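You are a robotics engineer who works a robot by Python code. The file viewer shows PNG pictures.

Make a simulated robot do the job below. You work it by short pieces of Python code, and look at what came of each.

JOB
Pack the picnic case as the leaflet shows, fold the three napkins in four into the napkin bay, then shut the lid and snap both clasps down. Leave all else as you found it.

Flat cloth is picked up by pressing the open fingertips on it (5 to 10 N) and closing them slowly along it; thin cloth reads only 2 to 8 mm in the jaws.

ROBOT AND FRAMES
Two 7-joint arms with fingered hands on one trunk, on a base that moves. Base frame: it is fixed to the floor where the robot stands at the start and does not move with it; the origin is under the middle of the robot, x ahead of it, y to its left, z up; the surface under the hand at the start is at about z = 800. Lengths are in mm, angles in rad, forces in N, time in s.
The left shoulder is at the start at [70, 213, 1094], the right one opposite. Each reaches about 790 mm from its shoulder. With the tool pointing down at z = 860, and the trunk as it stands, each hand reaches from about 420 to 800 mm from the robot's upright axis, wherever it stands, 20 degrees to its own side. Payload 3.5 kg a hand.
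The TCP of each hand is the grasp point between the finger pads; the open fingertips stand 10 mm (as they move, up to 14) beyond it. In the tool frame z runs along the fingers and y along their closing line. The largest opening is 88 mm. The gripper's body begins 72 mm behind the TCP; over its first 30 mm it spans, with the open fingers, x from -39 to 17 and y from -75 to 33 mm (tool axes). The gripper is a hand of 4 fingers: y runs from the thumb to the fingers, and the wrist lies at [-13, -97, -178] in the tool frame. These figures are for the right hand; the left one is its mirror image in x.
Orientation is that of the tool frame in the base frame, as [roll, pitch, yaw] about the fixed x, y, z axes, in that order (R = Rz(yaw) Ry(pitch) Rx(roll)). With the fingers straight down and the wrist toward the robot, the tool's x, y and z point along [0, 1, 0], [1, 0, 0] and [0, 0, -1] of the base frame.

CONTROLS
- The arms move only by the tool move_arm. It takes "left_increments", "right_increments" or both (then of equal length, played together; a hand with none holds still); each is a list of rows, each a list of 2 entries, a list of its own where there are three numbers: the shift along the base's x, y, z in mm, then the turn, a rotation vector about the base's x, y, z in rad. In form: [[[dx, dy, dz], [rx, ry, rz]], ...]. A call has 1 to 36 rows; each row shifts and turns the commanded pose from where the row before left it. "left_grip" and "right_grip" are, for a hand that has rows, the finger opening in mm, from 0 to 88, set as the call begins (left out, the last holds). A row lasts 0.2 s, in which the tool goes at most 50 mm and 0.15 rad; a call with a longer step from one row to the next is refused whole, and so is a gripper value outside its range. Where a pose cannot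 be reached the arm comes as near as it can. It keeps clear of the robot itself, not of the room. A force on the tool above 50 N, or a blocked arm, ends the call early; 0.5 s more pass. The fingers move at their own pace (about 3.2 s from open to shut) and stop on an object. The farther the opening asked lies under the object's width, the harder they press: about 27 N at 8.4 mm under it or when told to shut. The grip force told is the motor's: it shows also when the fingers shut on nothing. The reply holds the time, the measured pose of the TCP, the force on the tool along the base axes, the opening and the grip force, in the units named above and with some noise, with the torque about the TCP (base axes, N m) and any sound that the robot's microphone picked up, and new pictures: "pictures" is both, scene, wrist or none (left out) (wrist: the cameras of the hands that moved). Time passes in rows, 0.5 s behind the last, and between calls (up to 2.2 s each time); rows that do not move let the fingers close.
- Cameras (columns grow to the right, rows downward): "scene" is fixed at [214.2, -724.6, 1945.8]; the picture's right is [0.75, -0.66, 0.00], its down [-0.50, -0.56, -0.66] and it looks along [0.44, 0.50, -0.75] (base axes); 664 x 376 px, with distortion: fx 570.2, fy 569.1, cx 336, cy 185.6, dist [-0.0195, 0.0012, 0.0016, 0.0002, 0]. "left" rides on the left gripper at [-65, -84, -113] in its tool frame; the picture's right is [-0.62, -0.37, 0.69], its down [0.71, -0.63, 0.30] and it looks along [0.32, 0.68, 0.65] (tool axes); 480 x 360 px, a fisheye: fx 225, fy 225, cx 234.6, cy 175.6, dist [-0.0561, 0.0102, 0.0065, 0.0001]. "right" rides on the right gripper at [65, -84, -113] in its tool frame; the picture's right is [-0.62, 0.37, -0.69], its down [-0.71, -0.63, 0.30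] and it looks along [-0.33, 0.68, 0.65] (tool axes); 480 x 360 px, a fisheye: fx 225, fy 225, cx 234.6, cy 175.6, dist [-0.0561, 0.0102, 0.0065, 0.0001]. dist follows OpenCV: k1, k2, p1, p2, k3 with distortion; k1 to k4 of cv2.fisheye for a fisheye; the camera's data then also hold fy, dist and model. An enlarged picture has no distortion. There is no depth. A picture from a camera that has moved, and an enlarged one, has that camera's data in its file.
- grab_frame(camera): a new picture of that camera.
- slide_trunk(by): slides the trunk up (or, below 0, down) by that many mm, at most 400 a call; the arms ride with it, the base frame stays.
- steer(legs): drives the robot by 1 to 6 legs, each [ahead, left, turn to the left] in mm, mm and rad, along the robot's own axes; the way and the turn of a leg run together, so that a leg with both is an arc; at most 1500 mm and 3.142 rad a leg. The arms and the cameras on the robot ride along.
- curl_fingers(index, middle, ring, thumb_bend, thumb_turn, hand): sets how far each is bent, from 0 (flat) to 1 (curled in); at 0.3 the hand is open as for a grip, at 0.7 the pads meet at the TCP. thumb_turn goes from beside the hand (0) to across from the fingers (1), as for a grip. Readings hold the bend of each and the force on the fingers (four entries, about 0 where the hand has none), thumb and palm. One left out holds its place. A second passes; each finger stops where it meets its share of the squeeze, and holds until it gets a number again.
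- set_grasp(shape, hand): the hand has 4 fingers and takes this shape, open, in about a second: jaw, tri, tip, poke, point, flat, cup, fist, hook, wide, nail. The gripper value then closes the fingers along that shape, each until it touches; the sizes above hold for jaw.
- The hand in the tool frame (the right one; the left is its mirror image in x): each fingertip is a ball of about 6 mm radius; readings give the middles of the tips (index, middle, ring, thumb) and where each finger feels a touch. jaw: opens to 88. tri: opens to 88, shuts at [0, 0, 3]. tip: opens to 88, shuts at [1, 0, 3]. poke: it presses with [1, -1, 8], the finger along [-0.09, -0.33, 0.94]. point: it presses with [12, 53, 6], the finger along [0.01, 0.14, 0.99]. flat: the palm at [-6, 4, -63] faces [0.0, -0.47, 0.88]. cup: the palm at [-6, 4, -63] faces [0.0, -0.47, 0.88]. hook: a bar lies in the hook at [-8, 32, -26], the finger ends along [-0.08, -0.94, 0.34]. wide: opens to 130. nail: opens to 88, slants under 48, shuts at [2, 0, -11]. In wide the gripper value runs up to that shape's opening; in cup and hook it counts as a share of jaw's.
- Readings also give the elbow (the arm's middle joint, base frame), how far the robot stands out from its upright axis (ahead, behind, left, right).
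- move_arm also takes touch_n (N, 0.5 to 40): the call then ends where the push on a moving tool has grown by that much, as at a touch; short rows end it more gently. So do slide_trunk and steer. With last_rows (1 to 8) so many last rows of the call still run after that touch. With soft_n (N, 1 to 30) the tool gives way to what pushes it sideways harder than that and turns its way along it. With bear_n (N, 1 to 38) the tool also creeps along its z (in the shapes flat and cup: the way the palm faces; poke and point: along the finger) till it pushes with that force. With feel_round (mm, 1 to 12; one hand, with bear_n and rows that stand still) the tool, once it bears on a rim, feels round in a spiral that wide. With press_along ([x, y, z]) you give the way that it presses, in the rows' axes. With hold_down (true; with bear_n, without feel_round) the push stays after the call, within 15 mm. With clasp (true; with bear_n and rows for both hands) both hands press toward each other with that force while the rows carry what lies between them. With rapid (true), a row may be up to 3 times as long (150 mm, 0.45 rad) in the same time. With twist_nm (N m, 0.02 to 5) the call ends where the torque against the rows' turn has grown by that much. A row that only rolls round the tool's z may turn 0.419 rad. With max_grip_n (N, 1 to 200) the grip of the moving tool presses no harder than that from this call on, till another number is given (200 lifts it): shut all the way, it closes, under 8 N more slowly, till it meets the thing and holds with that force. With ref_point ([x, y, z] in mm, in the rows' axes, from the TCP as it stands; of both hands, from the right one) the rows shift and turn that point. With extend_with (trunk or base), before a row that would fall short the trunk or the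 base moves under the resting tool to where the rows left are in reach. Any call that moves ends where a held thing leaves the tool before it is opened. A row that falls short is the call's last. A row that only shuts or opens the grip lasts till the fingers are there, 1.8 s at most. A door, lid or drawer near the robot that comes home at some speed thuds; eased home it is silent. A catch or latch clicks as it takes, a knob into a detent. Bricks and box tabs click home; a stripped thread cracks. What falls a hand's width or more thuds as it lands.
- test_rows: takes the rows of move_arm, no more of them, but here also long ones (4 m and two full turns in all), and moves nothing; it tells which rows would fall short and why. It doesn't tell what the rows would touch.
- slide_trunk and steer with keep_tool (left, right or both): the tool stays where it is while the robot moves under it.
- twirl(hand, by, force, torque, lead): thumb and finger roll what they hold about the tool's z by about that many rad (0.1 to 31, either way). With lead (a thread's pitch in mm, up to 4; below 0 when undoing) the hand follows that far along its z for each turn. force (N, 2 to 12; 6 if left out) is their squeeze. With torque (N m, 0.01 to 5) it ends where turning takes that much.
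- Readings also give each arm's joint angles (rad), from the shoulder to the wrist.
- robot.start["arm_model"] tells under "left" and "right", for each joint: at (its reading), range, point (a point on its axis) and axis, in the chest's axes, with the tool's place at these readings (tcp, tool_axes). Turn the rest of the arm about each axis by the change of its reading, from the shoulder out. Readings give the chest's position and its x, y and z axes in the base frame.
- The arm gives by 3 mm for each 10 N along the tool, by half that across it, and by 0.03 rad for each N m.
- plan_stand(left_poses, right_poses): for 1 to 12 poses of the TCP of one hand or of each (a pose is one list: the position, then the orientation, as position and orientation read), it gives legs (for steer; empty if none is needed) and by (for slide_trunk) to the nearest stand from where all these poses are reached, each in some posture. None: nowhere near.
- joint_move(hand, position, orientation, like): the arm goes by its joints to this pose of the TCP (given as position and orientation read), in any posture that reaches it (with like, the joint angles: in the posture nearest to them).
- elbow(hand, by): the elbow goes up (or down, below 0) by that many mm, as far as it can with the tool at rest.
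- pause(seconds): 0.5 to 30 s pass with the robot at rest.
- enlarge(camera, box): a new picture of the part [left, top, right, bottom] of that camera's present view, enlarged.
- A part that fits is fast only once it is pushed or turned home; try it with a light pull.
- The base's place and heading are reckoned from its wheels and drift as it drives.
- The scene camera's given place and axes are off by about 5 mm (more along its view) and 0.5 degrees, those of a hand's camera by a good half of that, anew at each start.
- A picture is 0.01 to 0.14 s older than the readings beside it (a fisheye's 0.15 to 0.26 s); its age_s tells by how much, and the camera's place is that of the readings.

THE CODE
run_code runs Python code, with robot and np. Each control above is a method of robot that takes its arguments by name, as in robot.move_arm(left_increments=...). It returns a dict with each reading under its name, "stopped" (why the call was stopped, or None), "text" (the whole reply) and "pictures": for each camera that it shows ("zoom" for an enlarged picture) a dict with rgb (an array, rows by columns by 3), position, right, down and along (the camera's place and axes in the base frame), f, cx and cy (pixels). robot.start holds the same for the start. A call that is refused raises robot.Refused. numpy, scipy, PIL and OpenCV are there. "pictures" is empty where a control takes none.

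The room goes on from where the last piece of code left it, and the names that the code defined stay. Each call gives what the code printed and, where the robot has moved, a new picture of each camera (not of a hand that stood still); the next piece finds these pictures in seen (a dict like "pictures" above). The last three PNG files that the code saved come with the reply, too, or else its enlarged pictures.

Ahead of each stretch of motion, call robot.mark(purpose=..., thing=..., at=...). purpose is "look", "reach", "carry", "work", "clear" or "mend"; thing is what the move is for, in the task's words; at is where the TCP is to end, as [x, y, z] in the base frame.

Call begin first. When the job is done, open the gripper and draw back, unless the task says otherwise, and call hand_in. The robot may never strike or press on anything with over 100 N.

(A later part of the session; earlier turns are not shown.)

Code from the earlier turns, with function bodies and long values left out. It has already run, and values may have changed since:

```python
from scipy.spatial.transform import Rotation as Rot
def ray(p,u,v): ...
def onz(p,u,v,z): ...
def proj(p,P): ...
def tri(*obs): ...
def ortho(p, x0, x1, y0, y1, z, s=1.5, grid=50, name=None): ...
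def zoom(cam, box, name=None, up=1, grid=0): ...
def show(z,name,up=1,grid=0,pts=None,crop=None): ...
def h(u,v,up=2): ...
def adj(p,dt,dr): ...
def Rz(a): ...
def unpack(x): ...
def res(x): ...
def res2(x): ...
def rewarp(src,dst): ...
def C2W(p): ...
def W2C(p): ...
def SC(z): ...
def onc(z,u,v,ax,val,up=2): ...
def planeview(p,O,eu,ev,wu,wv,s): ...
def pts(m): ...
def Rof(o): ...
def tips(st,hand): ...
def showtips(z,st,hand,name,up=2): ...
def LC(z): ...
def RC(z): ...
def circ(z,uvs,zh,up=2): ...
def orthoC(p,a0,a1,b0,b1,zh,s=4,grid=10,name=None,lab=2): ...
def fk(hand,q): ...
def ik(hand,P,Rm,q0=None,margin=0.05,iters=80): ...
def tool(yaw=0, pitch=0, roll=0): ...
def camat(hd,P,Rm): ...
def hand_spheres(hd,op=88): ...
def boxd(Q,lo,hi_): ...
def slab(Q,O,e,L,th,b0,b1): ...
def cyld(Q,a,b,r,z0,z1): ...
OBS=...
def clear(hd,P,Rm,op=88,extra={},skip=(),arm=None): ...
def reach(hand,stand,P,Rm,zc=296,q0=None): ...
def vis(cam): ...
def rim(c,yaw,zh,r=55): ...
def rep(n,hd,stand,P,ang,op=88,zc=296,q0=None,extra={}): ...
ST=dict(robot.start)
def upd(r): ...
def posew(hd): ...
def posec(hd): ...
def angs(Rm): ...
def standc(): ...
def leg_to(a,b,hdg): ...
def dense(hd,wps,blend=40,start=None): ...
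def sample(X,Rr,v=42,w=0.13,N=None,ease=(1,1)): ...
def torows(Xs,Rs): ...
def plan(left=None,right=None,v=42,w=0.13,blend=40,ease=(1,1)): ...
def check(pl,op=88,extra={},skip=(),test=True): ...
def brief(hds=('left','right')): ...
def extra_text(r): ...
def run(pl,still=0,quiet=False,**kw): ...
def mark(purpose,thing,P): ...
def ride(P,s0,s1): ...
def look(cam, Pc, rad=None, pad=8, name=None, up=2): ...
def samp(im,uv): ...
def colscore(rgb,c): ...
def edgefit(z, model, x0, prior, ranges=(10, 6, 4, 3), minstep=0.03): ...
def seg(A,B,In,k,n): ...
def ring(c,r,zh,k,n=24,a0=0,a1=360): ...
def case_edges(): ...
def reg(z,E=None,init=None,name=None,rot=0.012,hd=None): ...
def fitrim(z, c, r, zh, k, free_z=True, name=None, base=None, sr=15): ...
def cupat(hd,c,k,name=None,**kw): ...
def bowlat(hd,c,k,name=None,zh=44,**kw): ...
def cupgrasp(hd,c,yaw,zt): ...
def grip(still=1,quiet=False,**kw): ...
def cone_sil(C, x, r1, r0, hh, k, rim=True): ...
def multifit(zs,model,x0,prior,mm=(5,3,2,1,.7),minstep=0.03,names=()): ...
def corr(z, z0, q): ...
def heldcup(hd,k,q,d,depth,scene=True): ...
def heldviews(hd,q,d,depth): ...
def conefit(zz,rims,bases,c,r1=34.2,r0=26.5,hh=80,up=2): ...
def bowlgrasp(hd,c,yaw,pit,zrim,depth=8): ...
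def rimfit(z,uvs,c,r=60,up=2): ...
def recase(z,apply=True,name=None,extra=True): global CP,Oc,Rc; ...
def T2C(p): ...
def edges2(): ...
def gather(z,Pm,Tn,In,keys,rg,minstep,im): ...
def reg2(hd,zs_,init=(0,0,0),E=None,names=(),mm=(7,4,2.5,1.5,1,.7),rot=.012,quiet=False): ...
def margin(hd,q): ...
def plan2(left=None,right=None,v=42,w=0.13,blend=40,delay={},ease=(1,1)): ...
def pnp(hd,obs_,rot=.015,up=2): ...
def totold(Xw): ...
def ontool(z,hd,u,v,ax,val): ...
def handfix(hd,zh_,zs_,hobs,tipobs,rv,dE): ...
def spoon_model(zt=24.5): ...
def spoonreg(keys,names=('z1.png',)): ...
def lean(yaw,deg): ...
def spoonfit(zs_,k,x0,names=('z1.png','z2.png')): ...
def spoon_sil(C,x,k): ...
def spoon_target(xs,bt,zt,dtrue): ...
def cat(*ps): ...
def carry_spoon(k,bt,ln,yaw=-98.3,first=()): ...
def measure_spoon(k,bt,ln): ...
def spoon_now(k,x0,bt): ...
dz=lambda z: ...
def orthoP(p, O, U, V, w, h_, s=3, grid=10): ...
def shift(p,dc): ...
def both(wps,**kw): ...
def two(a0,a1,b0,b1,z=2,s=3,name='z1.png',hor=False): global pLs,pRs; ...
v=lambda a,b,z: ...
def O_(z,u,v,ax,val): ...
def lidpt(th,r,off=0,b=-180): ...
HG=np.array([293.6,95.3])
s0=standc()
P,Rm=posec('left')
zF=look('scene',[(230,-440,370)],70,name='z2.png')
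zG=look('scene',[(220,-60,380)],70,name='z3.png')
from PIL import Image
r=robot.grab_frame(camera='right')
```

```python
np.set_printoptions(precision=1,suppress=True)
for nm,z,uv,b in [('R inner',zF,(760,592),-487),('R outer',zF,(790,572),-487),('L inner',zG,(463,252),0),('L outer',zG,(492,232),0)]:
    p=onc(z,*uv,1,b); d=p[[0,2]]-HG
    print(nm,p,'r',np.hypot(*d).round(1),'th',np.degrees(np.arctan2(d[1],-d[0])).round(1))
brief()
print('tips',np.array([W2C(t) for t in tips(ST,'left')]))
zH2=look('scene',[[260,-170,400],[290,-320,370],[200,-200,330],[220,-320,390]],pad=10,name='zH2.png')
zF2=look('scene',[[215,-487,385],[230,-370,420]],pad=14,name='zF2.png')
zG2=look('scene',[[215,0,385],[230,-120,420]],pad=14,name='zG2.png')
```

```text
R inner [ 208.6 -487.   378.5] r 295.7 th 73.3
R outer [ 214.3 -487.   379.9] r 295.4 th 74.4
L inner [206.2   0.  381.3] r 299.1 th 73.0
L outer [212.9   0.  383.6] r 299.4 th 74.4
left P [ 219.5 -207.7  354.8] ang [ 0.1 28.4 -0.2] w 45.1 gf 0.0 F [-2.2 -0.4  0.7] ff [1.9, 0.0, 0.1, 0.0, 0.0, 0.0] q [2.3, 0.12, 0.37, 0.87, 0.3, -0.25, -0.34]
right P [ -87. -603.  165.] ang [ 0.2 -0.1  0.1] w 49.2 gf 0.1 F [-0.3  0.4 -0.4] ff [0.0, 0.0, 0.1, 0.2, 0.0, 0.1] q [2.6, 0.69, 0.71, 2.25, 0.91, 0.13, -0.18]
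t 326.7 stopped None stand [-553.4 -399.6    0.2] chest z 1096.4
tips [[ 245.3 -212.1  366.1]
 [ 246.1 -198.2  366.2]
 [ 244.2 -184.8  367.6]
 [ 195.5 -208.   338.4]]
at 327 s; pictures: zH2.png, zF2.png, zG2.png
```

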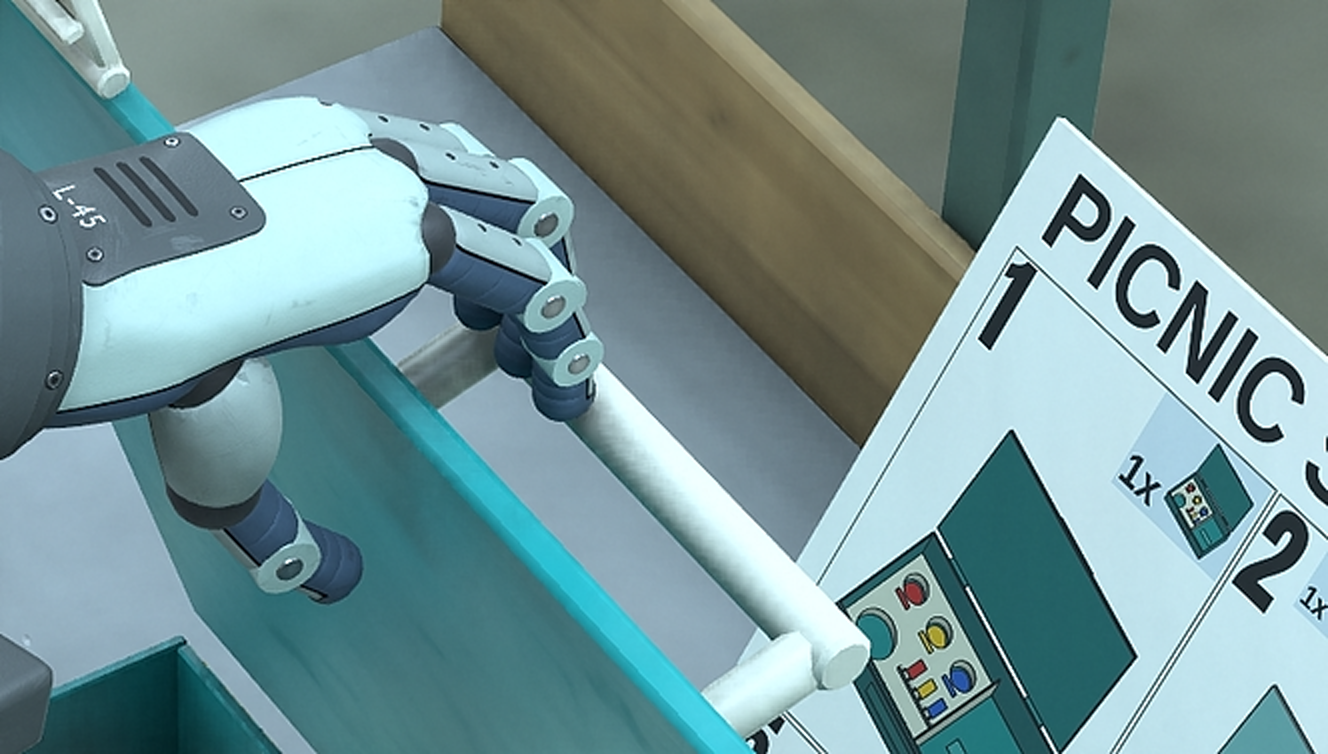

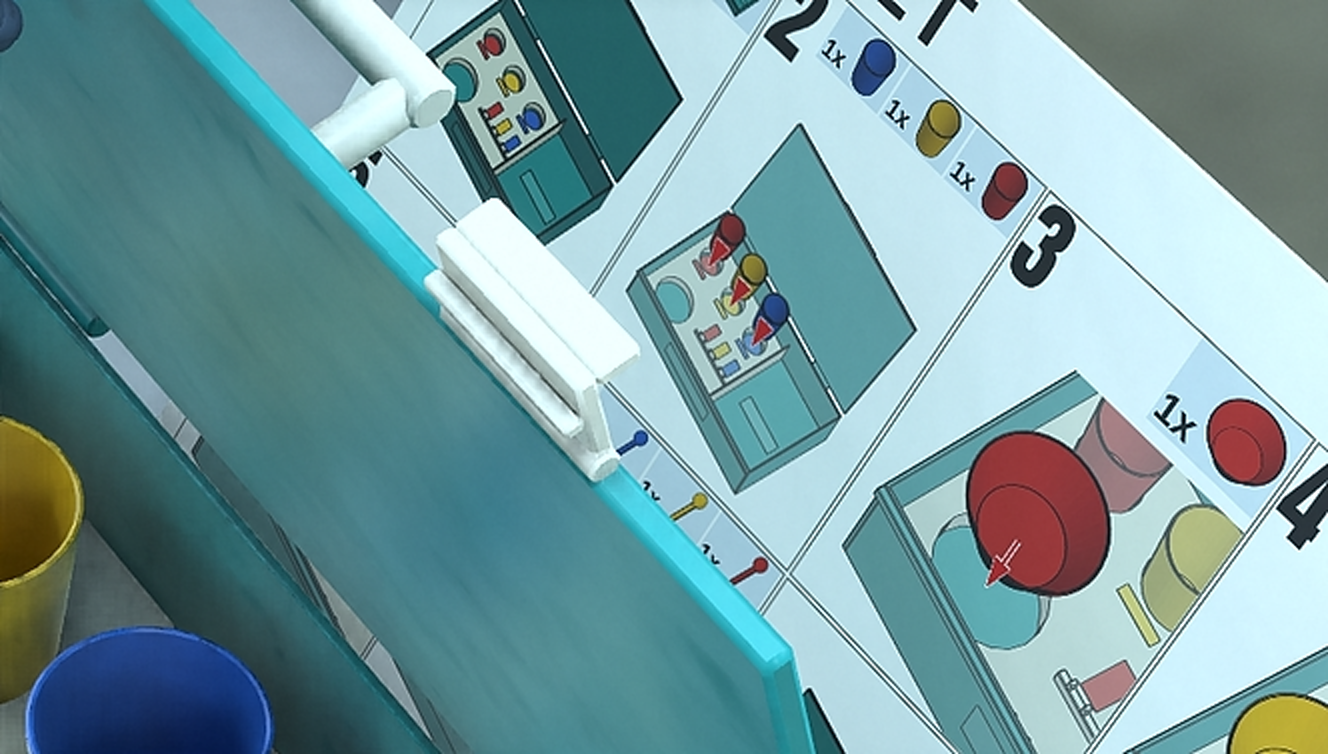

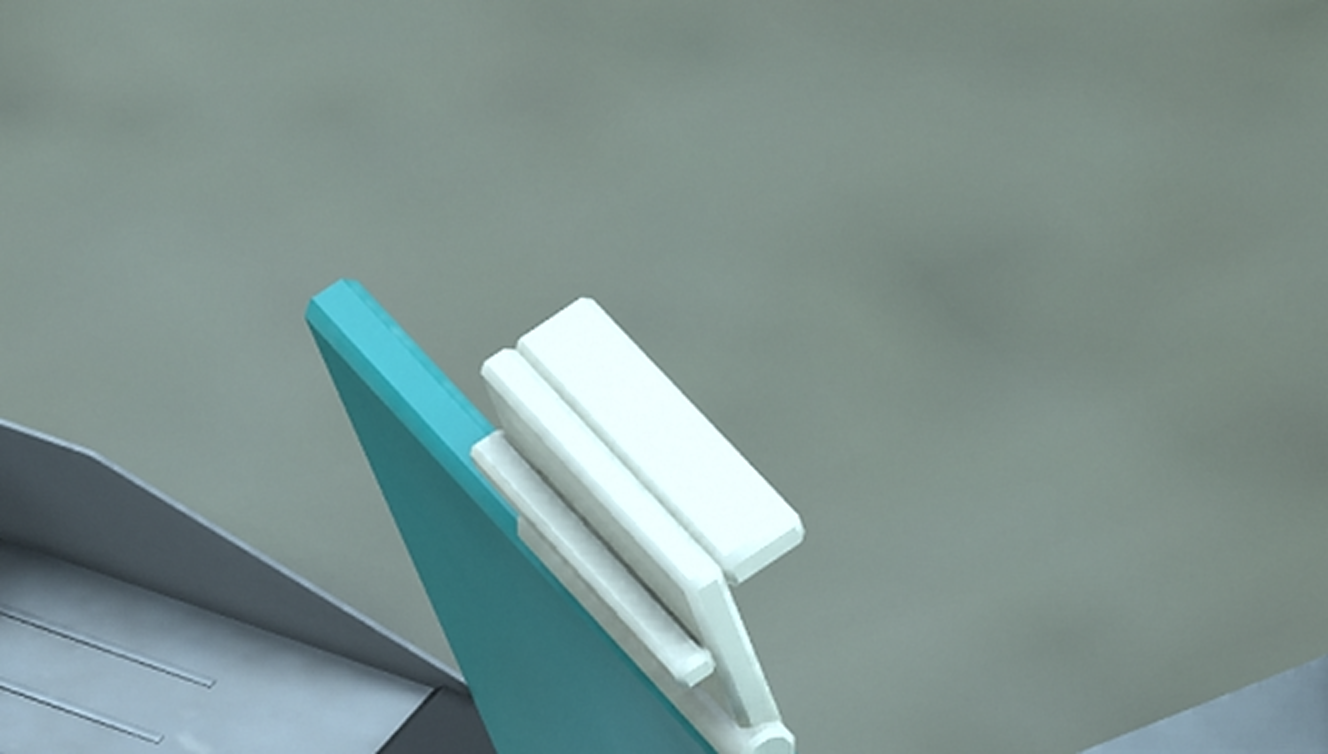

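```python
def lidc(p,th):
    t=np.radians(th); u=np.array([-np.cos(t),np.sin(t)]); n=np.array([np.sin(t),np.cos(t)]); d=np.array([p[0],p[2]])-HG
    return np.array([d@u,d@n,p[1]])
th0=73.2
for b in (-300,-305,-310,-315,-320,-325):
    p=onc(zH2,848,665,1,b); print('end',b,p,lidc(p,th0))
    # points on the ray of the left post's axis and right post's axis with same r
    r_=lidc(p,th0)[0]
    for nm,uv in (('Lpost',(450,365)),('Rpost',(760,685))):
        bs=np.arange(-360,-120,.5); L=np.array([lidc(onc(zH2,*uv,1,bb),th0) for bb in bs]); i=np.argmin(abs(L[:,0]-r_)); print('   ',nm,L[i])
for b in (-215,-220,-225):
    p=onc(zH2,562,391,1,b); print('index',p,lidc(p,th0))
for b in (-212,-217,-222):
    p=onc(zH2,332,567,1,b); print('thumb',p,lidc(p,th0))
# scale
p1=onc(zH2,848,665,1,-312); p2=onc(zH2,849,665,1,-312); o,d=ray(zH2,*h(848,665)); print('mm/px',np.linalg.norm(C2W(p1)-o)/zH2['f']/2)
```

```text
end -300 [ 262.1 -300.   350.5] [ 253.4   43.6 -300. ]
    Lpost [ 253.2   26.9 -181. ]
    Rpost [ 253.3   28.  -292. ]
end -305 [ 258.  -305.   356.8] [ 260.7   41.5 -305. ]
    Lpost [ 260.5   24.9 -187. ]
    Rpost [ 260.5   26.  -297. ]
end -310 [ 253.8 -310.   363.1] [ 267.9   39.4 -310. ]
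    Lpost [ 267.8   22.8 -193. ]
    Rpost [ 267.6   24.  -302. ]
end -315 [ 249.7 -315.   369.5] [ 275.2   37.2 -315. ]
    Lpost [ 275.1   20.8 -199. ]
    Rpost [ 274.8   22.  -307. ]
end -320 [ 245.6 -320.   375.8] [ 282.4   35.1 -320. ]
    Lpost [ 282.4   18.8 -205. ]
    Rpost [ 282.7   19.9 -312.5]
end -325 [ 241.4 -325.   382.1] [ 289.7   33.  -325. ]
    Lpost [ 289.8   16.8 -211. ]
    Rpost [ 289.8   17.9 -317.5]
index [ 250.7 -215.   362.2] [ 267.9   36.  -215. ]
index [ 247.1 -220.   367.7] [ 274.2   34.2 -220. ]
index [ 243.5 -225.   373.2] [ 280.5   32.4 -225. ]
thumb [ 198.3 -212.   336.7] [ 258.7  -21.4 -212. ]
thumb [ 195.1 -217.   342.4] [ 265.   -22.9 -217. ]
thumb [ 191.9 -222.   348. ] [ 271.3  -24.3 -222. ]
mm/px 0.19318726235793934
at 327 s; pictures: none, as the robot has not moved
```

```python
dLt=np.array([1.5,-8.5,2.0])   # true - told, left, now
P,Rm=posec('left'); Pt=P+dLt
def tl(p): return Rm.T@(p-Pt)
for nm,uv,x in (('PIP',(555,306),-12),('DIP',(580,363),-11.5),('tip',(562,391),-4.5),('MCP',(428,238),-8),('thIP',(289,567),-8),('thtip',(332,567),0)):
    print(nm,tl(onc(zH2,*uv,1,Pt[1]+x)))
print(ST['left_bend'],ST['left_fingertips'],ST['right_fingertips'])
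print('TCP lid',lidc(Pt,73.2))
BAR=(263.,41.)
def tcp_for(th,pitch,w,b,s=14.):
    # told TCP so that the bar lies on the back of the last finger links, s mm behind the tips
    dd=np.radians(np.interp(w,[12,45,88],[-33,-20,-2])); d=np.array([np.sin(dd),np.cos(dd)]); nb=np.array([np.cos(dd),-np.sin(dd)])
    tip=np.array([6+w/2,3.]); bar=tip-s*d+12.8*nb
    R_=tool(0,pitch,0); p=lidpt(th,*BAR,b)-R_@np.array([0,bar[0],bar[1]]); return p
s0=standc(); q=np.array(ST['left_joint angles'])
for th,pt,w in [(68,33,12),(62,39,12),(50,41,50),(38,43,88),(25,45,88),(12,48,88),(0,51,88)]:
    p=tcp_for(th,pt,w,-236); q,e,er,arm=reach('left',s0,p-dLt,tool(0,pt,0),296,q)
    thumb=p+tool(0,pt,0)@np.array([0,-6-w/2,2]); tip=p+tool(0,pt,0)@np.array([0,6+w/2,3])
    print(th,pt,w,p,'lid',lidc(p,th)[:2],'thumb',thumb[[0,2]],'tip',lidc(tip,th)[:2],'err',round(e),round(er,2),np.round(q,2).tolist(),clear('left',p,tool(0,pt,0),w,{},('lid',),arm))
print([ (j['range']) for j in robot.start['arm_model']['left']['joints']] if 'joints' in robot.start['arm_model']['left'] else robot.start['arm_model']['left'])
print(OBS)
```

```text
PIP [-12.1  36.  -29.8]
DIP [-11.6  33.5 -10.2]
tip [-4.6 28.1  1.9]
MCP [ -8.2  24.3 -66.2]
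thIP [ -8.  -36.3 -18.1]
thtip [  0.1 -29.6   1.4]
[0.5, 0.49, 0.5, 0.51, 1.0] [[-4.4, 28.1, 2.4], [9.5, 28.9, 2.6], [22.9, 27.9, 0.5], [-0.2, -28.9, 3.0]] [[4.7, 31.1, 3.7], [-9.9, 30.4, 4.8], [-23.7, 32.2, 0.0], [-0.2, -31.2, 3.3]]
TCP lid [ 271.3    6.  -216.2]
68 33 12 [ 208.6 -236.   336.5] lid [255.5  11.5] thumb [199.6 328.3] tip [254.8  23.9] err 0 0.0 [2.33, 0.12, 0.4, 1.07, 0.3, -0.02, -0.29] {'back': (237, 0), 'leaf': (254, 4), 'div': (268, 0), 'front': (278, 23)}
62 39 12 [ 183.8 -236.   326.3] lid [255.5  11.5] thumb [175.8 317.2] tip [254.8  23.9] err 0 0.0 [2.41, 0.18, 0.4, 1.35, 0.28, 0.26, -0.27] {'back': (236, 0), 'front': (248, 23), 'div': (257, 0), 'leaf': (271, 4)}
50 41 50 [ 124.3 -236.   287.2] lid [255.8  -6.4] thumb [102.2 265.3] tip [253.3  24.7] err 0 0.0 [2.51, 0.24, 0.38, 1.73, 0.29, 0.55, -0.21] {'front': (190, 0), 'div': (207, 0), 'back': (239, 0), 'table': (258, 0)}
38 43 88 [  72.5 -236.   238.7] lid [262.5 -23.2] thumb [ 37.3 203.1] tip [251.7  25.8] err 0 0.0 [2.51, 0.27, 0.36, 1.99, 0.31, 0.84, -0.16] {'front': (106, 0), 'div': (148, 0), 'table': (196, 0), 'rightw': (236, 23)}
25 45 88 [  35.3 -236.   191.4] lid [274.7 -22.1] thumb [  1.3 154.6] tip [254.8  23.9] err 0 0.0 [2.43, 0.27, 0.34, 2.14, 0.33, 1.11, -0.11] {'front': (53, 0), 'div': (105, 0), 'table': (148, 0), 'rightw': (219, 23)}
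12 48 88 [  10.4 -236.   136. ] lid [285.5 -19.1] thumb [-21.6  97.5] tip [257.9  22.7] err 0 0.0 [2.24, 0.22, 0.3, 2.19, 0.3, 1.39, -0.08] {'front': (7, 0), 'div': (67, 0), 'table': (91, 0), 'rightw': (209, 23)}
0 51 88 [  -1.  -236.    80.5] lid [294.6 -14.8] thumb [-30.9  40.4] tip [260.8  22.2] err 0 0.0 [2.03, 0.14, 0.25, 2.11, 0.25, 1.6, -0.03] {'front': (16, 0), 'table': (33, 0), 'div': (61, 0), 'leftw': (204, 17)}
{'at': [2.64976, 0.5716, 0.81472, 2.25182, 0.95609, 0.00716, -0.03875], 'range': [[-1.15192, 2.96706], [-0.40143, 2.56563], [-2.56563, 2.56563], [0.03491, 2.51327], [-1.46608, 1.46608], [-2.00713, 2.00713], [-3.00197, 3.00197]], 'point': [[67.1, 145.9, 0.3], [67.1, 213.3, 0.2], [102.1, 261.3, 66.0], [206.6, 355.4, 220.0], [310.8, 175.5, 137.9], [353.7, 175.6, 79.7], [386.6, 175.6, 35.6]], 'axis': [[0.0, -1.0, 0.0004], [-0.8827, 0.0002, 0.4699], [-0.3952, -0.5413, -0.7422], [0.4678, 0.5767, -0.6697], [0.8048, 0.0352, 0.5925], [0.0286, -0.9994, 0.0206], [-0.5987, -0.0006, 0.801]], 'slides': [False, False, False, False, False, False, False], 'tcp': [449.9, 163.2, -98.5], 'tool_axes': [[0.0024, 1.0, 0.0026], [1.0, -0.0024, -0.0039], [-0.0039, 0.0026, -1.0]]}
{'front': <function <lambda> at 0x7fbb8cb54540>, 'leftw': <function <lambda> at 0x7fbb8cb54360>, 'rightw': <function <lambda> at 0x7fbb8cb542c0>, 'back': <function <lambda> at 0x7fbb8cb545e0>, 'div': <function <lambda> at 0x7fbb8cb540e0>, 'lid': <function <lambda> at 0x7fbb8cb54180>, 'leaf': <function <lambda> at 0x7fbb8cb54220>, 'table': <function <lambda> at 0x7fbb8cb54040>}
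at 327 s; pictures: none, as the robot has not moved
```

```python
def rows_from(hd,Ps,As):
    P0,R0_=posec(hd)
    Xs=np.array([P0]+list(Ps)); Rs=Rot.from_matrix([R0_]+[tool(*a) for a in As]); return {hd:(Xs,Rs)}
th_=[72.9,72.4,71.8,71.2,70.6,70.0,69.3, 68.4,67.4,66.4,65.4,64.6,64.2]
r_ =[272.3,273.3,274.2,274.6,274.6,274.4,273.0, 269.5,264.5,259,254,250.8,249.5]
b_ =[-217.5,-220.5,-224.5,-228.5,-232,-234.5,-236, -236,-236,-236,-236,-236,-236]
Ps=[lidpt(t,r,5.5,b)-dLt for t,r,b in zip(th_,r_,b_)]; As=[(0,90-t+11.6,0) for t in th_]
pl=rows_from('left',Ps,As); print(np.array(Ps)); check(pl,12,skip=('lid',))
mark('work','lid',Ps[-1])
r=run(pl,left_grip=12,touch_n=5)
print(ST['left_touch'] if 'left_touch' in r else 'no touch',ST['left_fingertips'])
zI=look('scene',[[225,-170,385],[250,-320,350],[165,-220,310],[180,-320,380]],pad=10,name='zI.png')
zI2=look('scene',[[165,-487,365],[180,-370,400]],pad=14,name='zI2.png')
```

```text
[[ 217.3 -209.   355.2]
 [ 214.7 -212.   355.5]
 [ 211.7 -216.   355.5]
 [ 208.8 -220.   355. ]
 [ 206.1 -223.5  354.1]
 [ 203.4 -226.   353. ]
 [ 200.7 -227.5  350.6]
 [ 198.  -227.5  345.9]
 [ 195.5 -227.5  339.6]
 [ 193.4 -227.5  332.8]
 [ 191.4 -227.5  326.5]
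 [ 189.5 -227.5  322.2]
 [ 188.5 -227.5  320.3]]
left rows 13 ikerr 0 [2.39, 0.16, 0.39, 1.3, 0.27, 0.21, -0.27] {'back': (229, 0, 13), 'front': (247, 23, 13), 'div': (254, 0, 13), 'leaf': (256, 12, 1)}
every row is in reach
left fingertips at the last pose, as now bent (base frame): [[804.0, -129.0, 1133.0], [808.0, -115.0, 1134.0], [808.0, -101.0, 1136.0], [761.0, -116.0, 1099.0]]
>> left_touch: [[-5.0, 5.0, 2.7], [10.3, 5.5, 0.7], [24.0, 6.2, -0.8], [0.3, -3.4, 0.8]]
left joints allow a turn about the tool's z of: [0.873, -0.698]
stopped in row 8 (left hand): the force on the tool changed by as much as was asked; the commanded pose now lies on the row's line, as far along as the tool got
left P [ 204.9 -219.4  354.6] ang [ 0.3 31.5  0.4] w 11.5 gf 15.3 F [-1.6  2.7  0. ] ff [6.9, 2.0, 1.9, 0.0, 11.1, 0.0] q [2.38, 0.13, 0.38, 1.08, 0.32, -0.08, -0.3]
t 328.7 stopped stopped in row 8 (left hand): the force on the tool changed by as much as was asked; the commanded pose now lies on the row's line, as far along as the tool got stand [-553.2 -399.6    0.2] chest z 1096.4
[[-5.0, 5.0, 2.7], [10.3, 5.5, 0.7], [24.0, 6.2, -0.8], [0.3, -3.4, 0.8]] [[-5.5, 9.2, 3.8], [10.0, 9.8, 1.8], [22.9, 9.6, 1.9], [0.2, -6.1, 0.7]]
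at 329 s; pictures: scene, left, zI.png, zI2.png
```

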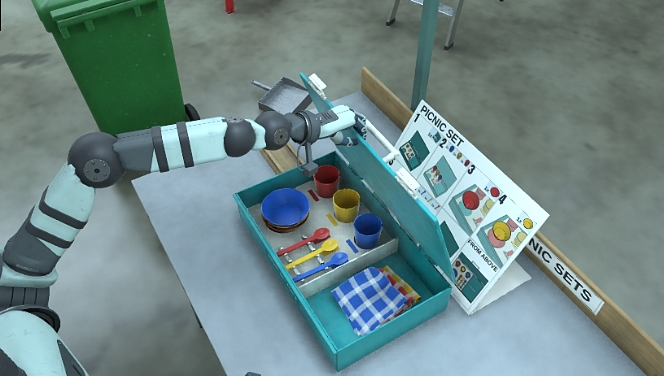

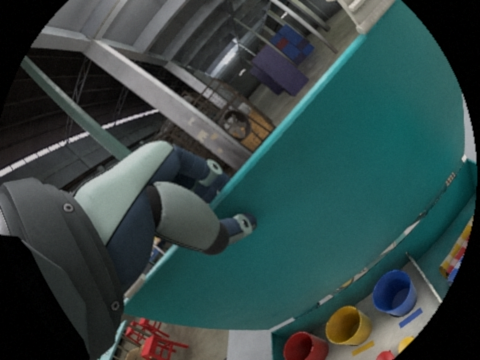

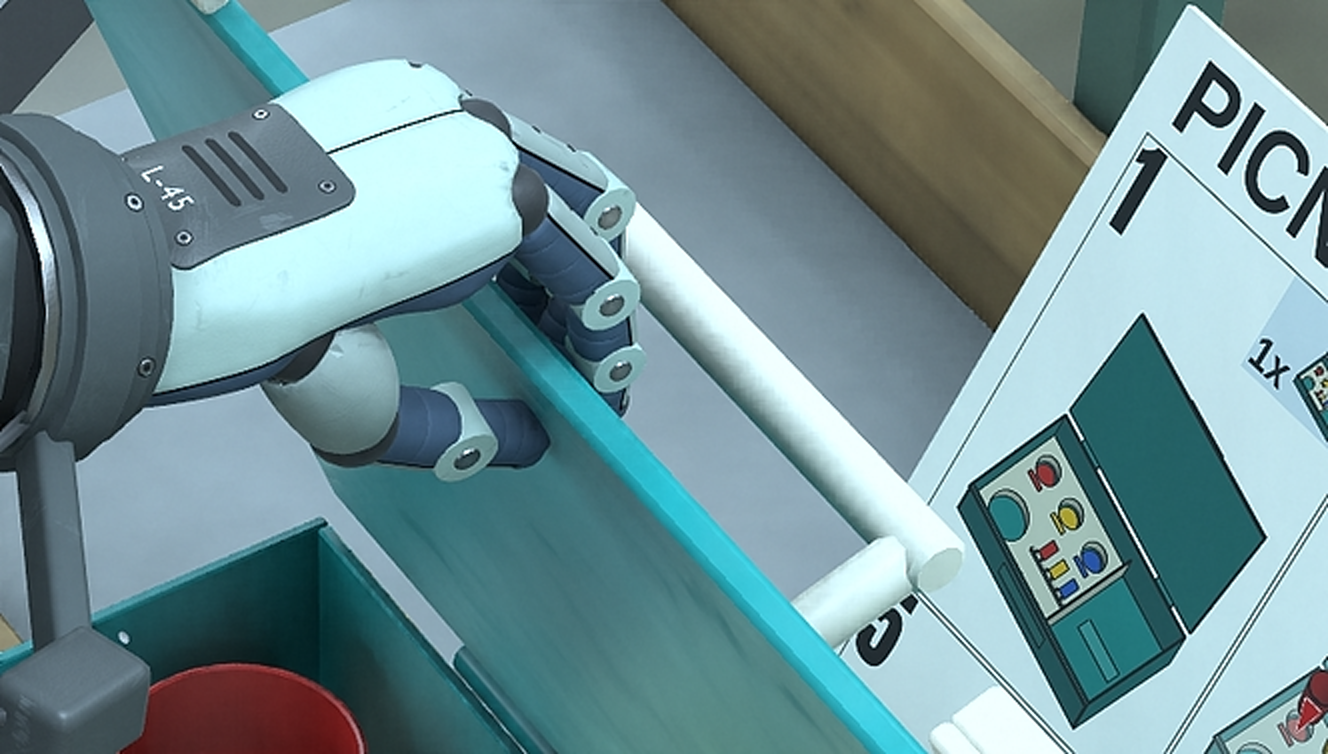

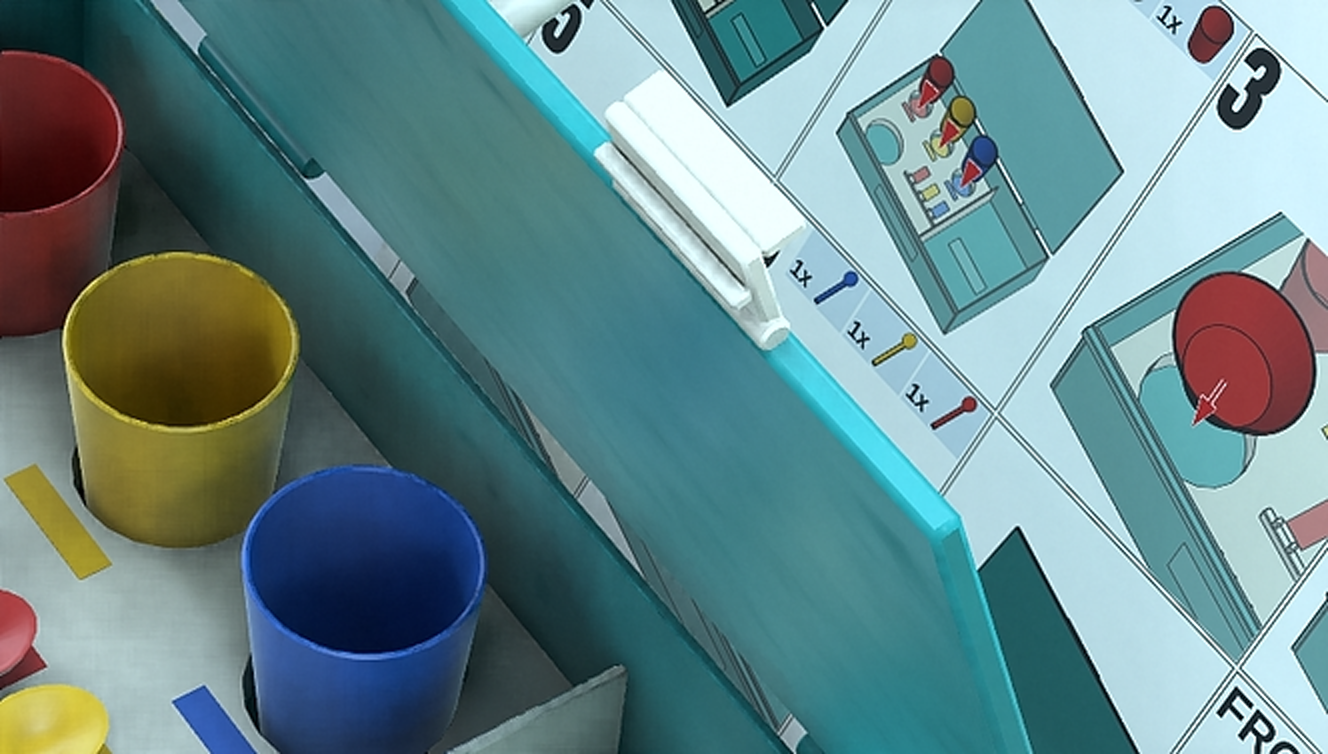

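```python
for nm,z,uv,b in [('R inner',zI2,(938,540),-487),('R outer',zI2,(962,520),-487)]:
    p=onc(z,*uv,1,b); d=p[[0,2]]-HG
    print(nm,p,'r',np.hypot(*d).round(1),'th',np.degrees(np.arctan2(d[1],-d[0])).round(1))
print('back-left top corner before',onc(zH2,180,637,2,95),'now',onc(zI,324,519,2,95))
cs=[[0,0,0],[-8,0,95],[0,-487,0],[-8,-487,95],[286.6,-487,0],[286.6,-487,95],[286.6,0,95]]
zc1=look('scene',[[0,-487,0],[-8,-487,95],[286.6,-487,0],[286.6,-487,95]],pad=8); show(zc1,'c1.png',2,pts=C2W(cs))
zc2=look('scene',[[0,0,0],[-8,0,95],[286.6,0,95]],pad=8); show(zc2,'c2.png',2,pts=C2W(cs))
print(ST['left_bend'],r['text'])
```

```text
R inner [ 198.8 -487.   374.2] r 294.6 th 71.2
R outer [ 204.4 -487.   377. ] r 295.5 th 72.4
back-left top corner before [287.1   0.3  95. ] now [287.7  -0.3  95. ]
[0.69, 0.68, 0.66, 0.66, 1.0] t: 328.7
left_position: [798.7, -114.4, 1152.9]
left_orientation: [2.592, -0.006, 1.396]
left_wrist_force: [-1.1, 2.9, 0.0]
left_wrist_torque: [0.0, -0.17, -0.03]
left_width: 11.5
left_gripper_force: 15.3
left_shape: jaw
left_bend: [0.69, 0.68, 0.66, 0.66, 1.0]
left_finger forces: [6.9, 2.0, 1.9, 0.0, 11.1, 0.0]
left_fingertips: [[-5.5, 9.2, 3.8], [10.0, 9.8, 1.8], [22.9, 9.6, 1.9], [0.2, -6.1, 0.7]]
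left_touch: [[-5.0, 5.0, 2.7], [10.3, 5.5, 0.7], [24.0, 6.2, -0.8], [0.3, -3.4, 0.8]]
left_joint angles: [2.382, 0.131, 0.384, 1.075, 0.318, -0.084, -0.3]
left_elbow: [351.0, 27.8, 1291.1]
right_position: [442.2, -437.9, 963.3]
right_orientation: [-3.14, -0.002, 1.391]
right_wrist_force: [-0.6, 0.1, -0.2]
right_wrist_torque: [-0.02, -0.09, 0.0]
right_width: 49.2
right_gripper_force: 0.1
right_shape: jaw
right_bend: [0.47, 0.48, 0.47, 0.48, 1.0]
right_finger forces: [0.0, 0.0, 0.0, 0.1, 0.0, 0.0]
right_fingertips: [[4.7, 31.1, 3.7], [-9.9, 30.4, 4.8], [-23.7, 32.2, 0.0], [-0.2, -31.2, 3.3]]
right_joint angles: [2.595, 0.688, 0.71, 2.253, 0.908, 0.127, -0.18]
right_elbow: [160.0, -574.1, 1290.1]
left joints allow a turn about the tool's z of: [0.873, -0.698]
trunk travel left (down, up): [-660.0, 180.0]
robot x, y, heading: [20.4, -153.3, -0.18]
stands out: [780.0, 260.0, 310.0, 460.0]
chest position: [23.6, -156.4, 1096.4]
chest axes: [[0.9832, -0.1826, -0.0031], [0.1826, 0.9832, -0.0002], [0.0031, -0.0004, 1.0]]
stopped in row 8 (left hand): the force on the tool changed by as much as was asked; the commanded pose now lies on the row's line, as far along as the tool got
at 329 s; pictures: c1.png, c2.png
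```

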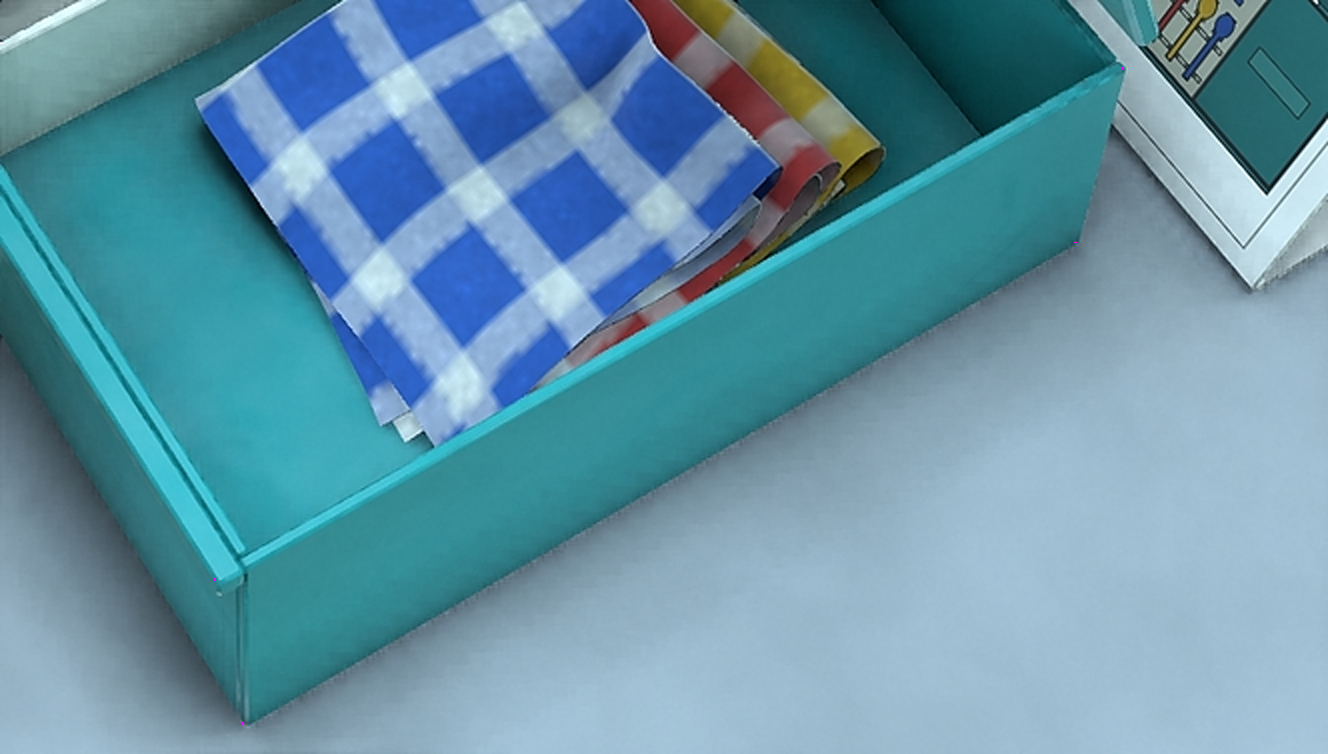

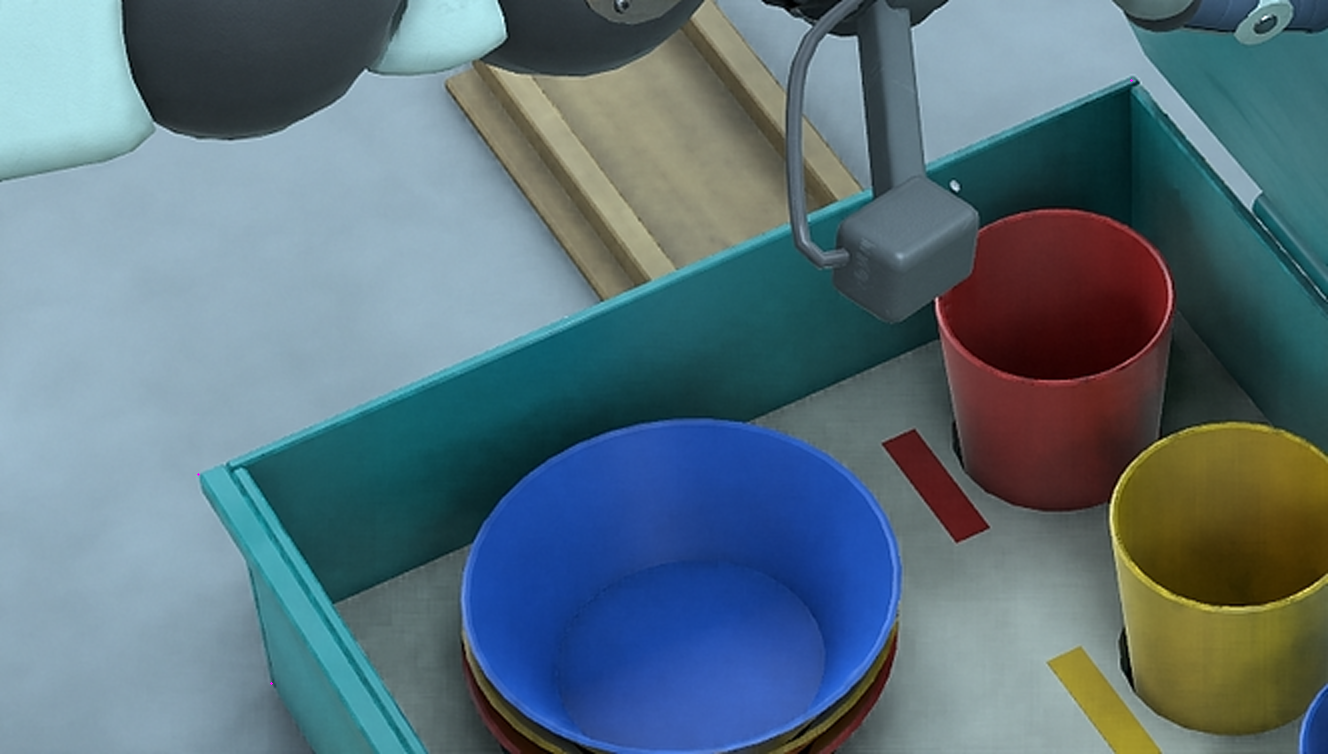

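```python
P,Rm=posec('left'); print(lidc(P+dLt,70.7))
th_=[70.4,70.0,69.5, 68.9,68.2,67.4,66.4,65.4,64.6,64.2]
r_ =[275.0,275.0,274.6, 273.5,270,265,259.5,254.5,251.3,250]
b_ =[-228,-228,-229.5, -233,-235.5,-236,-236,-236,-236,-236]
of=[5.5,6.5,7.5]+[8.5]*7
Ps=[lidpt(t,r,o,b)-dLt for t,r,b,o in zip(th_,r_,b_,of)]; As=[(0,90-t+11.9,0) for t in th_]
pl=rows_from('left',Ps,As); print(np.array(Ps)); check(pl,19,skip=('lid',))
mark('work','lid',Ps[-1])
r=run(pl,left_grip=19,touch_n=6)
print(ST['left_bend'],ST['left_fingertips'])
zI=look('scene',[[225,-170,385],[250,-320,350],[165,-220,310],[180,-320,380]],pad=10,name='zI.png')
zI2=look('scene',[[165,-487,365],[180,-370,400]],pad=14,name='zI2.png')
```

```text
[ 275.4    4.1 -227.9]
[[ 205.  -219.5  354.2]
 [ 204.2 -219.5  353.9]
 [ 203.  -221.   353.1]
 [ 201.6 -224.5  351.5]
 [ 199.7 -227.   347.1]
 [ 198.1 -227.5  341.2]
 [ 196.  -227.5  334.5]
 [ 193.9 -227.5  328.2]
 [ 192.  -227.5  324. ]
 [ 190.9 -227.5  322.1]]
left rows 10 ikerr 0 [2.38, 0.16, 0.39, 1.29, 0.27, 0.21, -0.27] {'back': (229, 0, 10), 'front': (248, 23, 10), 'div': (253, 0, 10), 'leaf': (262, 4, 8)}
every row is in reach
left fingertips at the last pose, as now bent (base frame): [[791.0, -128.0, 1122.0], [794.0, -114.0, 1124.0], [796.0, -101.0, 1125.0], [778.0, -121.0, 1115.0]]
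>> left_touch: [-, [10.4, 34.4, -8.1], -, -]
left joints allow a turn about the tool's z of: [1.396, -1.047]
left P [ 190.3 -230.   320.7] ang [-0.  37.2 -0.2] w 19.0 gf 0.0 F [-1.9 -0.3 -0.7] ff [0.0, 0.7, 0.2, 0.1, 0.2, 0.0] q [2.41, 0.17, 0.38, 1.33, 0.27, 0.22, -0.26]
t 331.4 stopped None stand [-553.2 -399.6    0.2] chest z 1096.5
[0.65, 0.65, 0.63, 0.61, 1.0] [[-5.1, 11.9, 2.2], [9.5, 12.7, 0.9], [24.2, 13.6, 0.5], [-0.3, -9.6, 0.4]]
at 331 s; pictures: scene, left, zI.png, zI2.png
```

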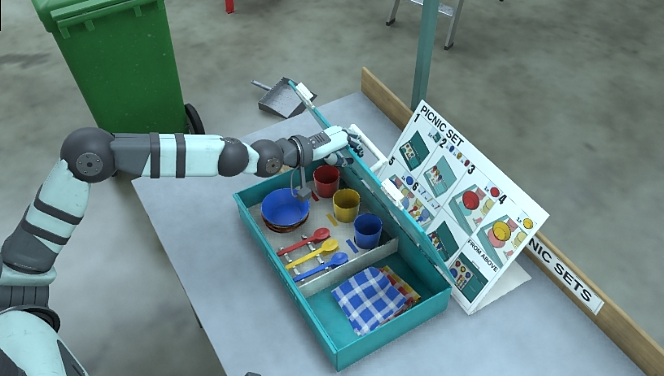

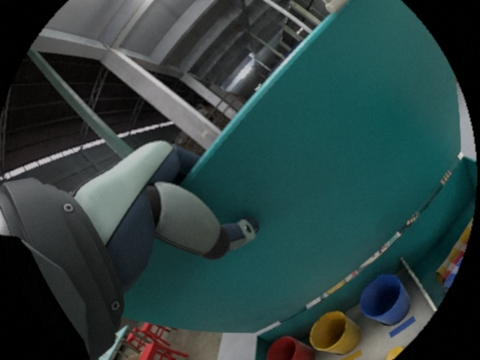

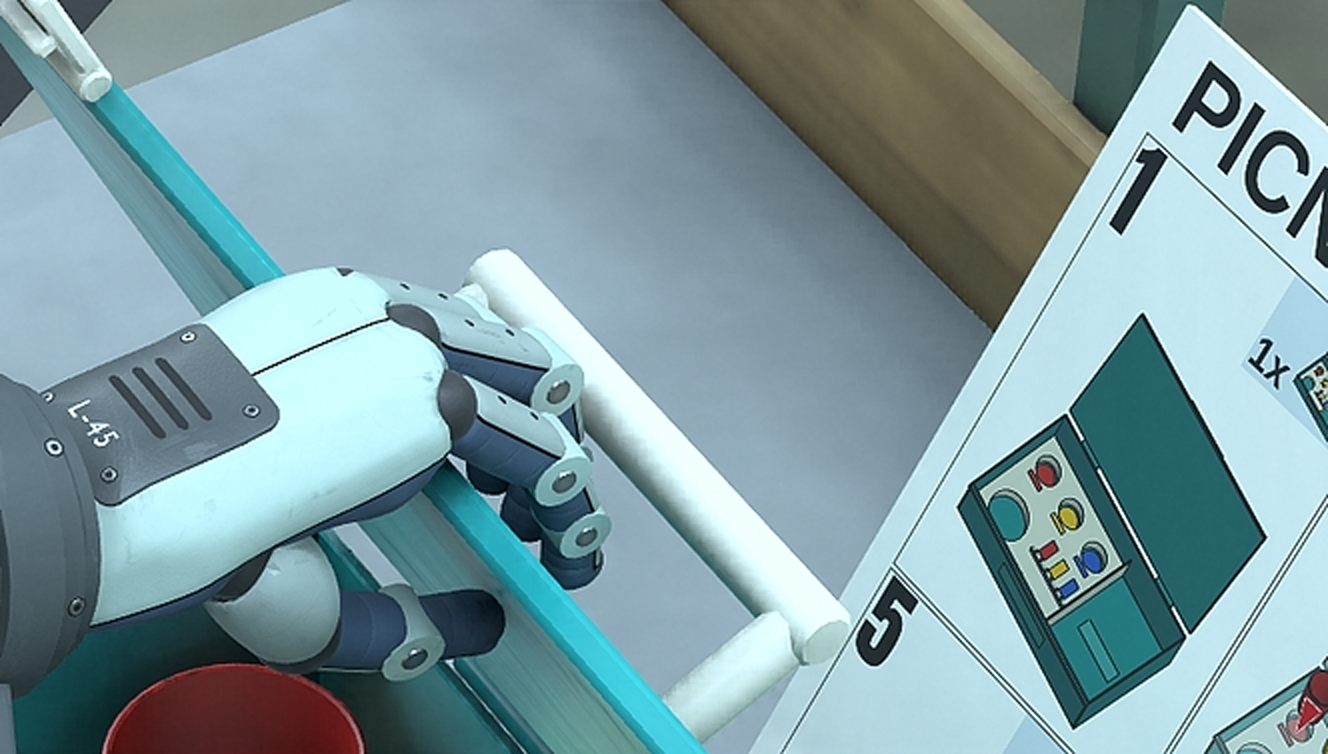

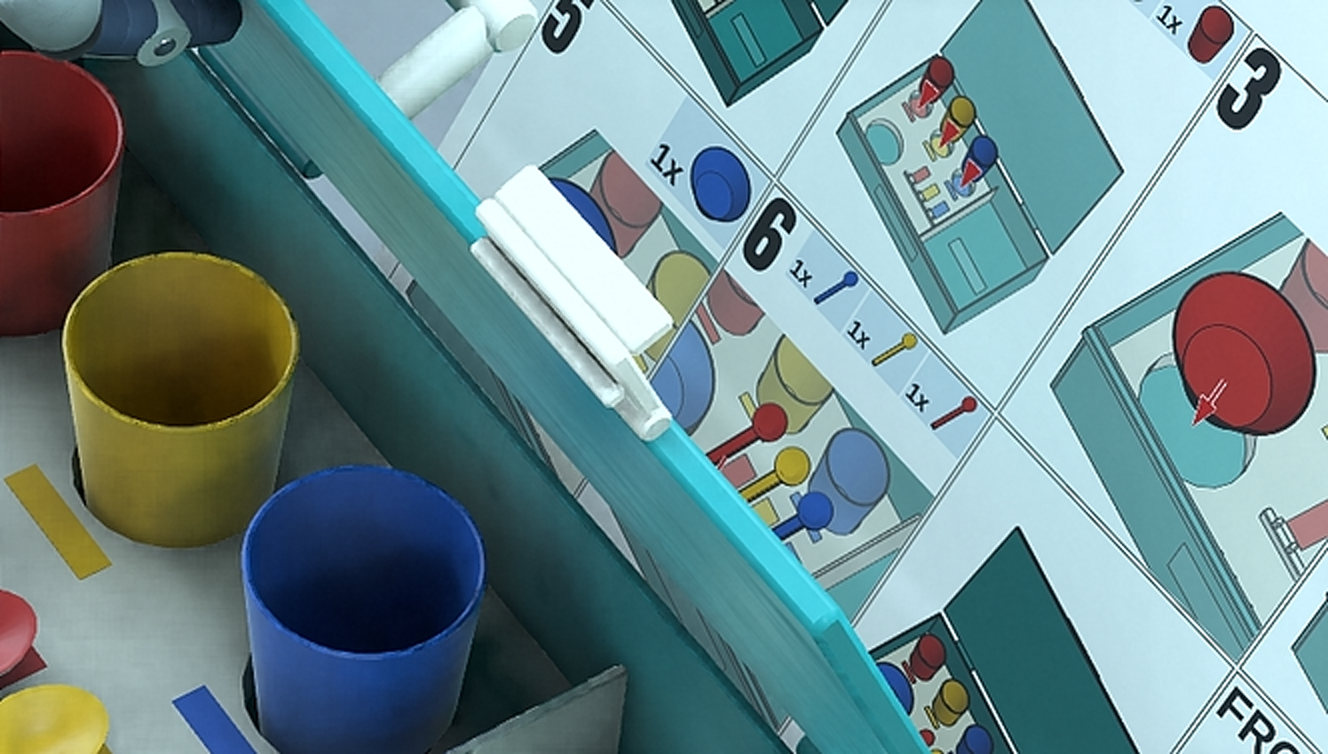

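```python
P,Rm=posec('left'); Pt=P+dLt
for nm,uv,x in (('iPIP',(562,481),-12),('iDIP',(586,536),-11.5),('itip',(570,560),-5),('mPIP',(558,391),2.5),('thtip',(474,622),0)):
    print(nm,(Rm.T@(onc(zI,*uv,1,Pt[1]+x)-Pt)))
p=onc(zI,826,641,1,-307); print('bar',p,Rm.T@(p-Pt),np.hypot(*(p[[0,2]]-HG)))
p=onc(zI2,818,637,1,-487.5); d=p[[0,2]]-HG; print('lid',np.hypot(*d),np.degrees(np.arctan2(d[1],-d[0])))
R45=tool(0,28.4,0); P45=np.array([219.5,-207.7,354.8])+dLt
print('mPIP45',R45.T@(onc(zH2,547,225,1,P45[1]+2.5)-P45))
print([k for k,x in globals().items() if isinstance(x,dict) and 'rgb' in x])
print(robot.start['left_width'],robot.start['right_width'],robot.start['left_bend'],robot.start['left_fingertips'])
im=robot.start['pictures']['right']['rgb']
Image.fromarray(im[60:330,150:480]).resize((1320,1080),Image.BICUBIC).save('st_r.png')
```

```text
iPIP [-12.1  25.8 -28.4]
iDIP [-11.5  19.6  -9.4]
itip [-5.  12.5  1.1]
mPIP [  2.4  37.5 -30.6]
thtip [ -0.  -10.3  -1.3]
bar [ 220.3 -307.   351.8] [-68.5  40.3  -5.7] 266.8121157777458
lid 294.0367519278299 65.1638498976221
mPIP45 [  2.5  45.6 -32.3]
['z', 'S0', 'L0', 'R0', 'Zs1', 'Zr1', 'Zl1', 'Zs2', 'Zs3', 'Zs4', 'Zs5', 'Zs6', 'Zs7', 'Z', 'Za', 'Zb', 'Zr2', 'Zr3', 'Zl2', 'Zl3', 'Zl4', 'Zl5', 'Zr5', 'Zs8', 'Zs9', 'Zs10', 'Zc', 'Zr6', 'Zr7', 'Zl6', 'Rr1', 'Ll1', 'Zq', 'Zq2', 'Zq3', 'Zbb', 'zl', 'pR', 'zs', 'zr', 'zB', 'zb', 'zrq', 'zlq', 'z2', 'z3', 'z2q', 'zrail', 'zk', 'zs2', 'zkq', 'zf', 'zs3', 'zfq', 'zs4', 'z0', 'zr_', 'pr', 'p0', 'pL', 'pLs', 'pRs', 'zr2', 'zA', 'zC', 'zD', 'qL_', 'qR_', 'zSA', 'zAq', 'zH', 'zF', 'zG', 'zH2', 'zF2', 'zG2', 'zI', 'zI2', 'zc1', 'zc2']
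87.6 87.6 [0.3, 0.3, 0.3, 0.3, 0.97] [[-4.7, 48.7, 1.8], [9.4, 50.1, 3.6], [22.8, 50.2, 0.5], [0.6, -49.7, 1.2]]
at 331 s; pictures: st_r.png
```

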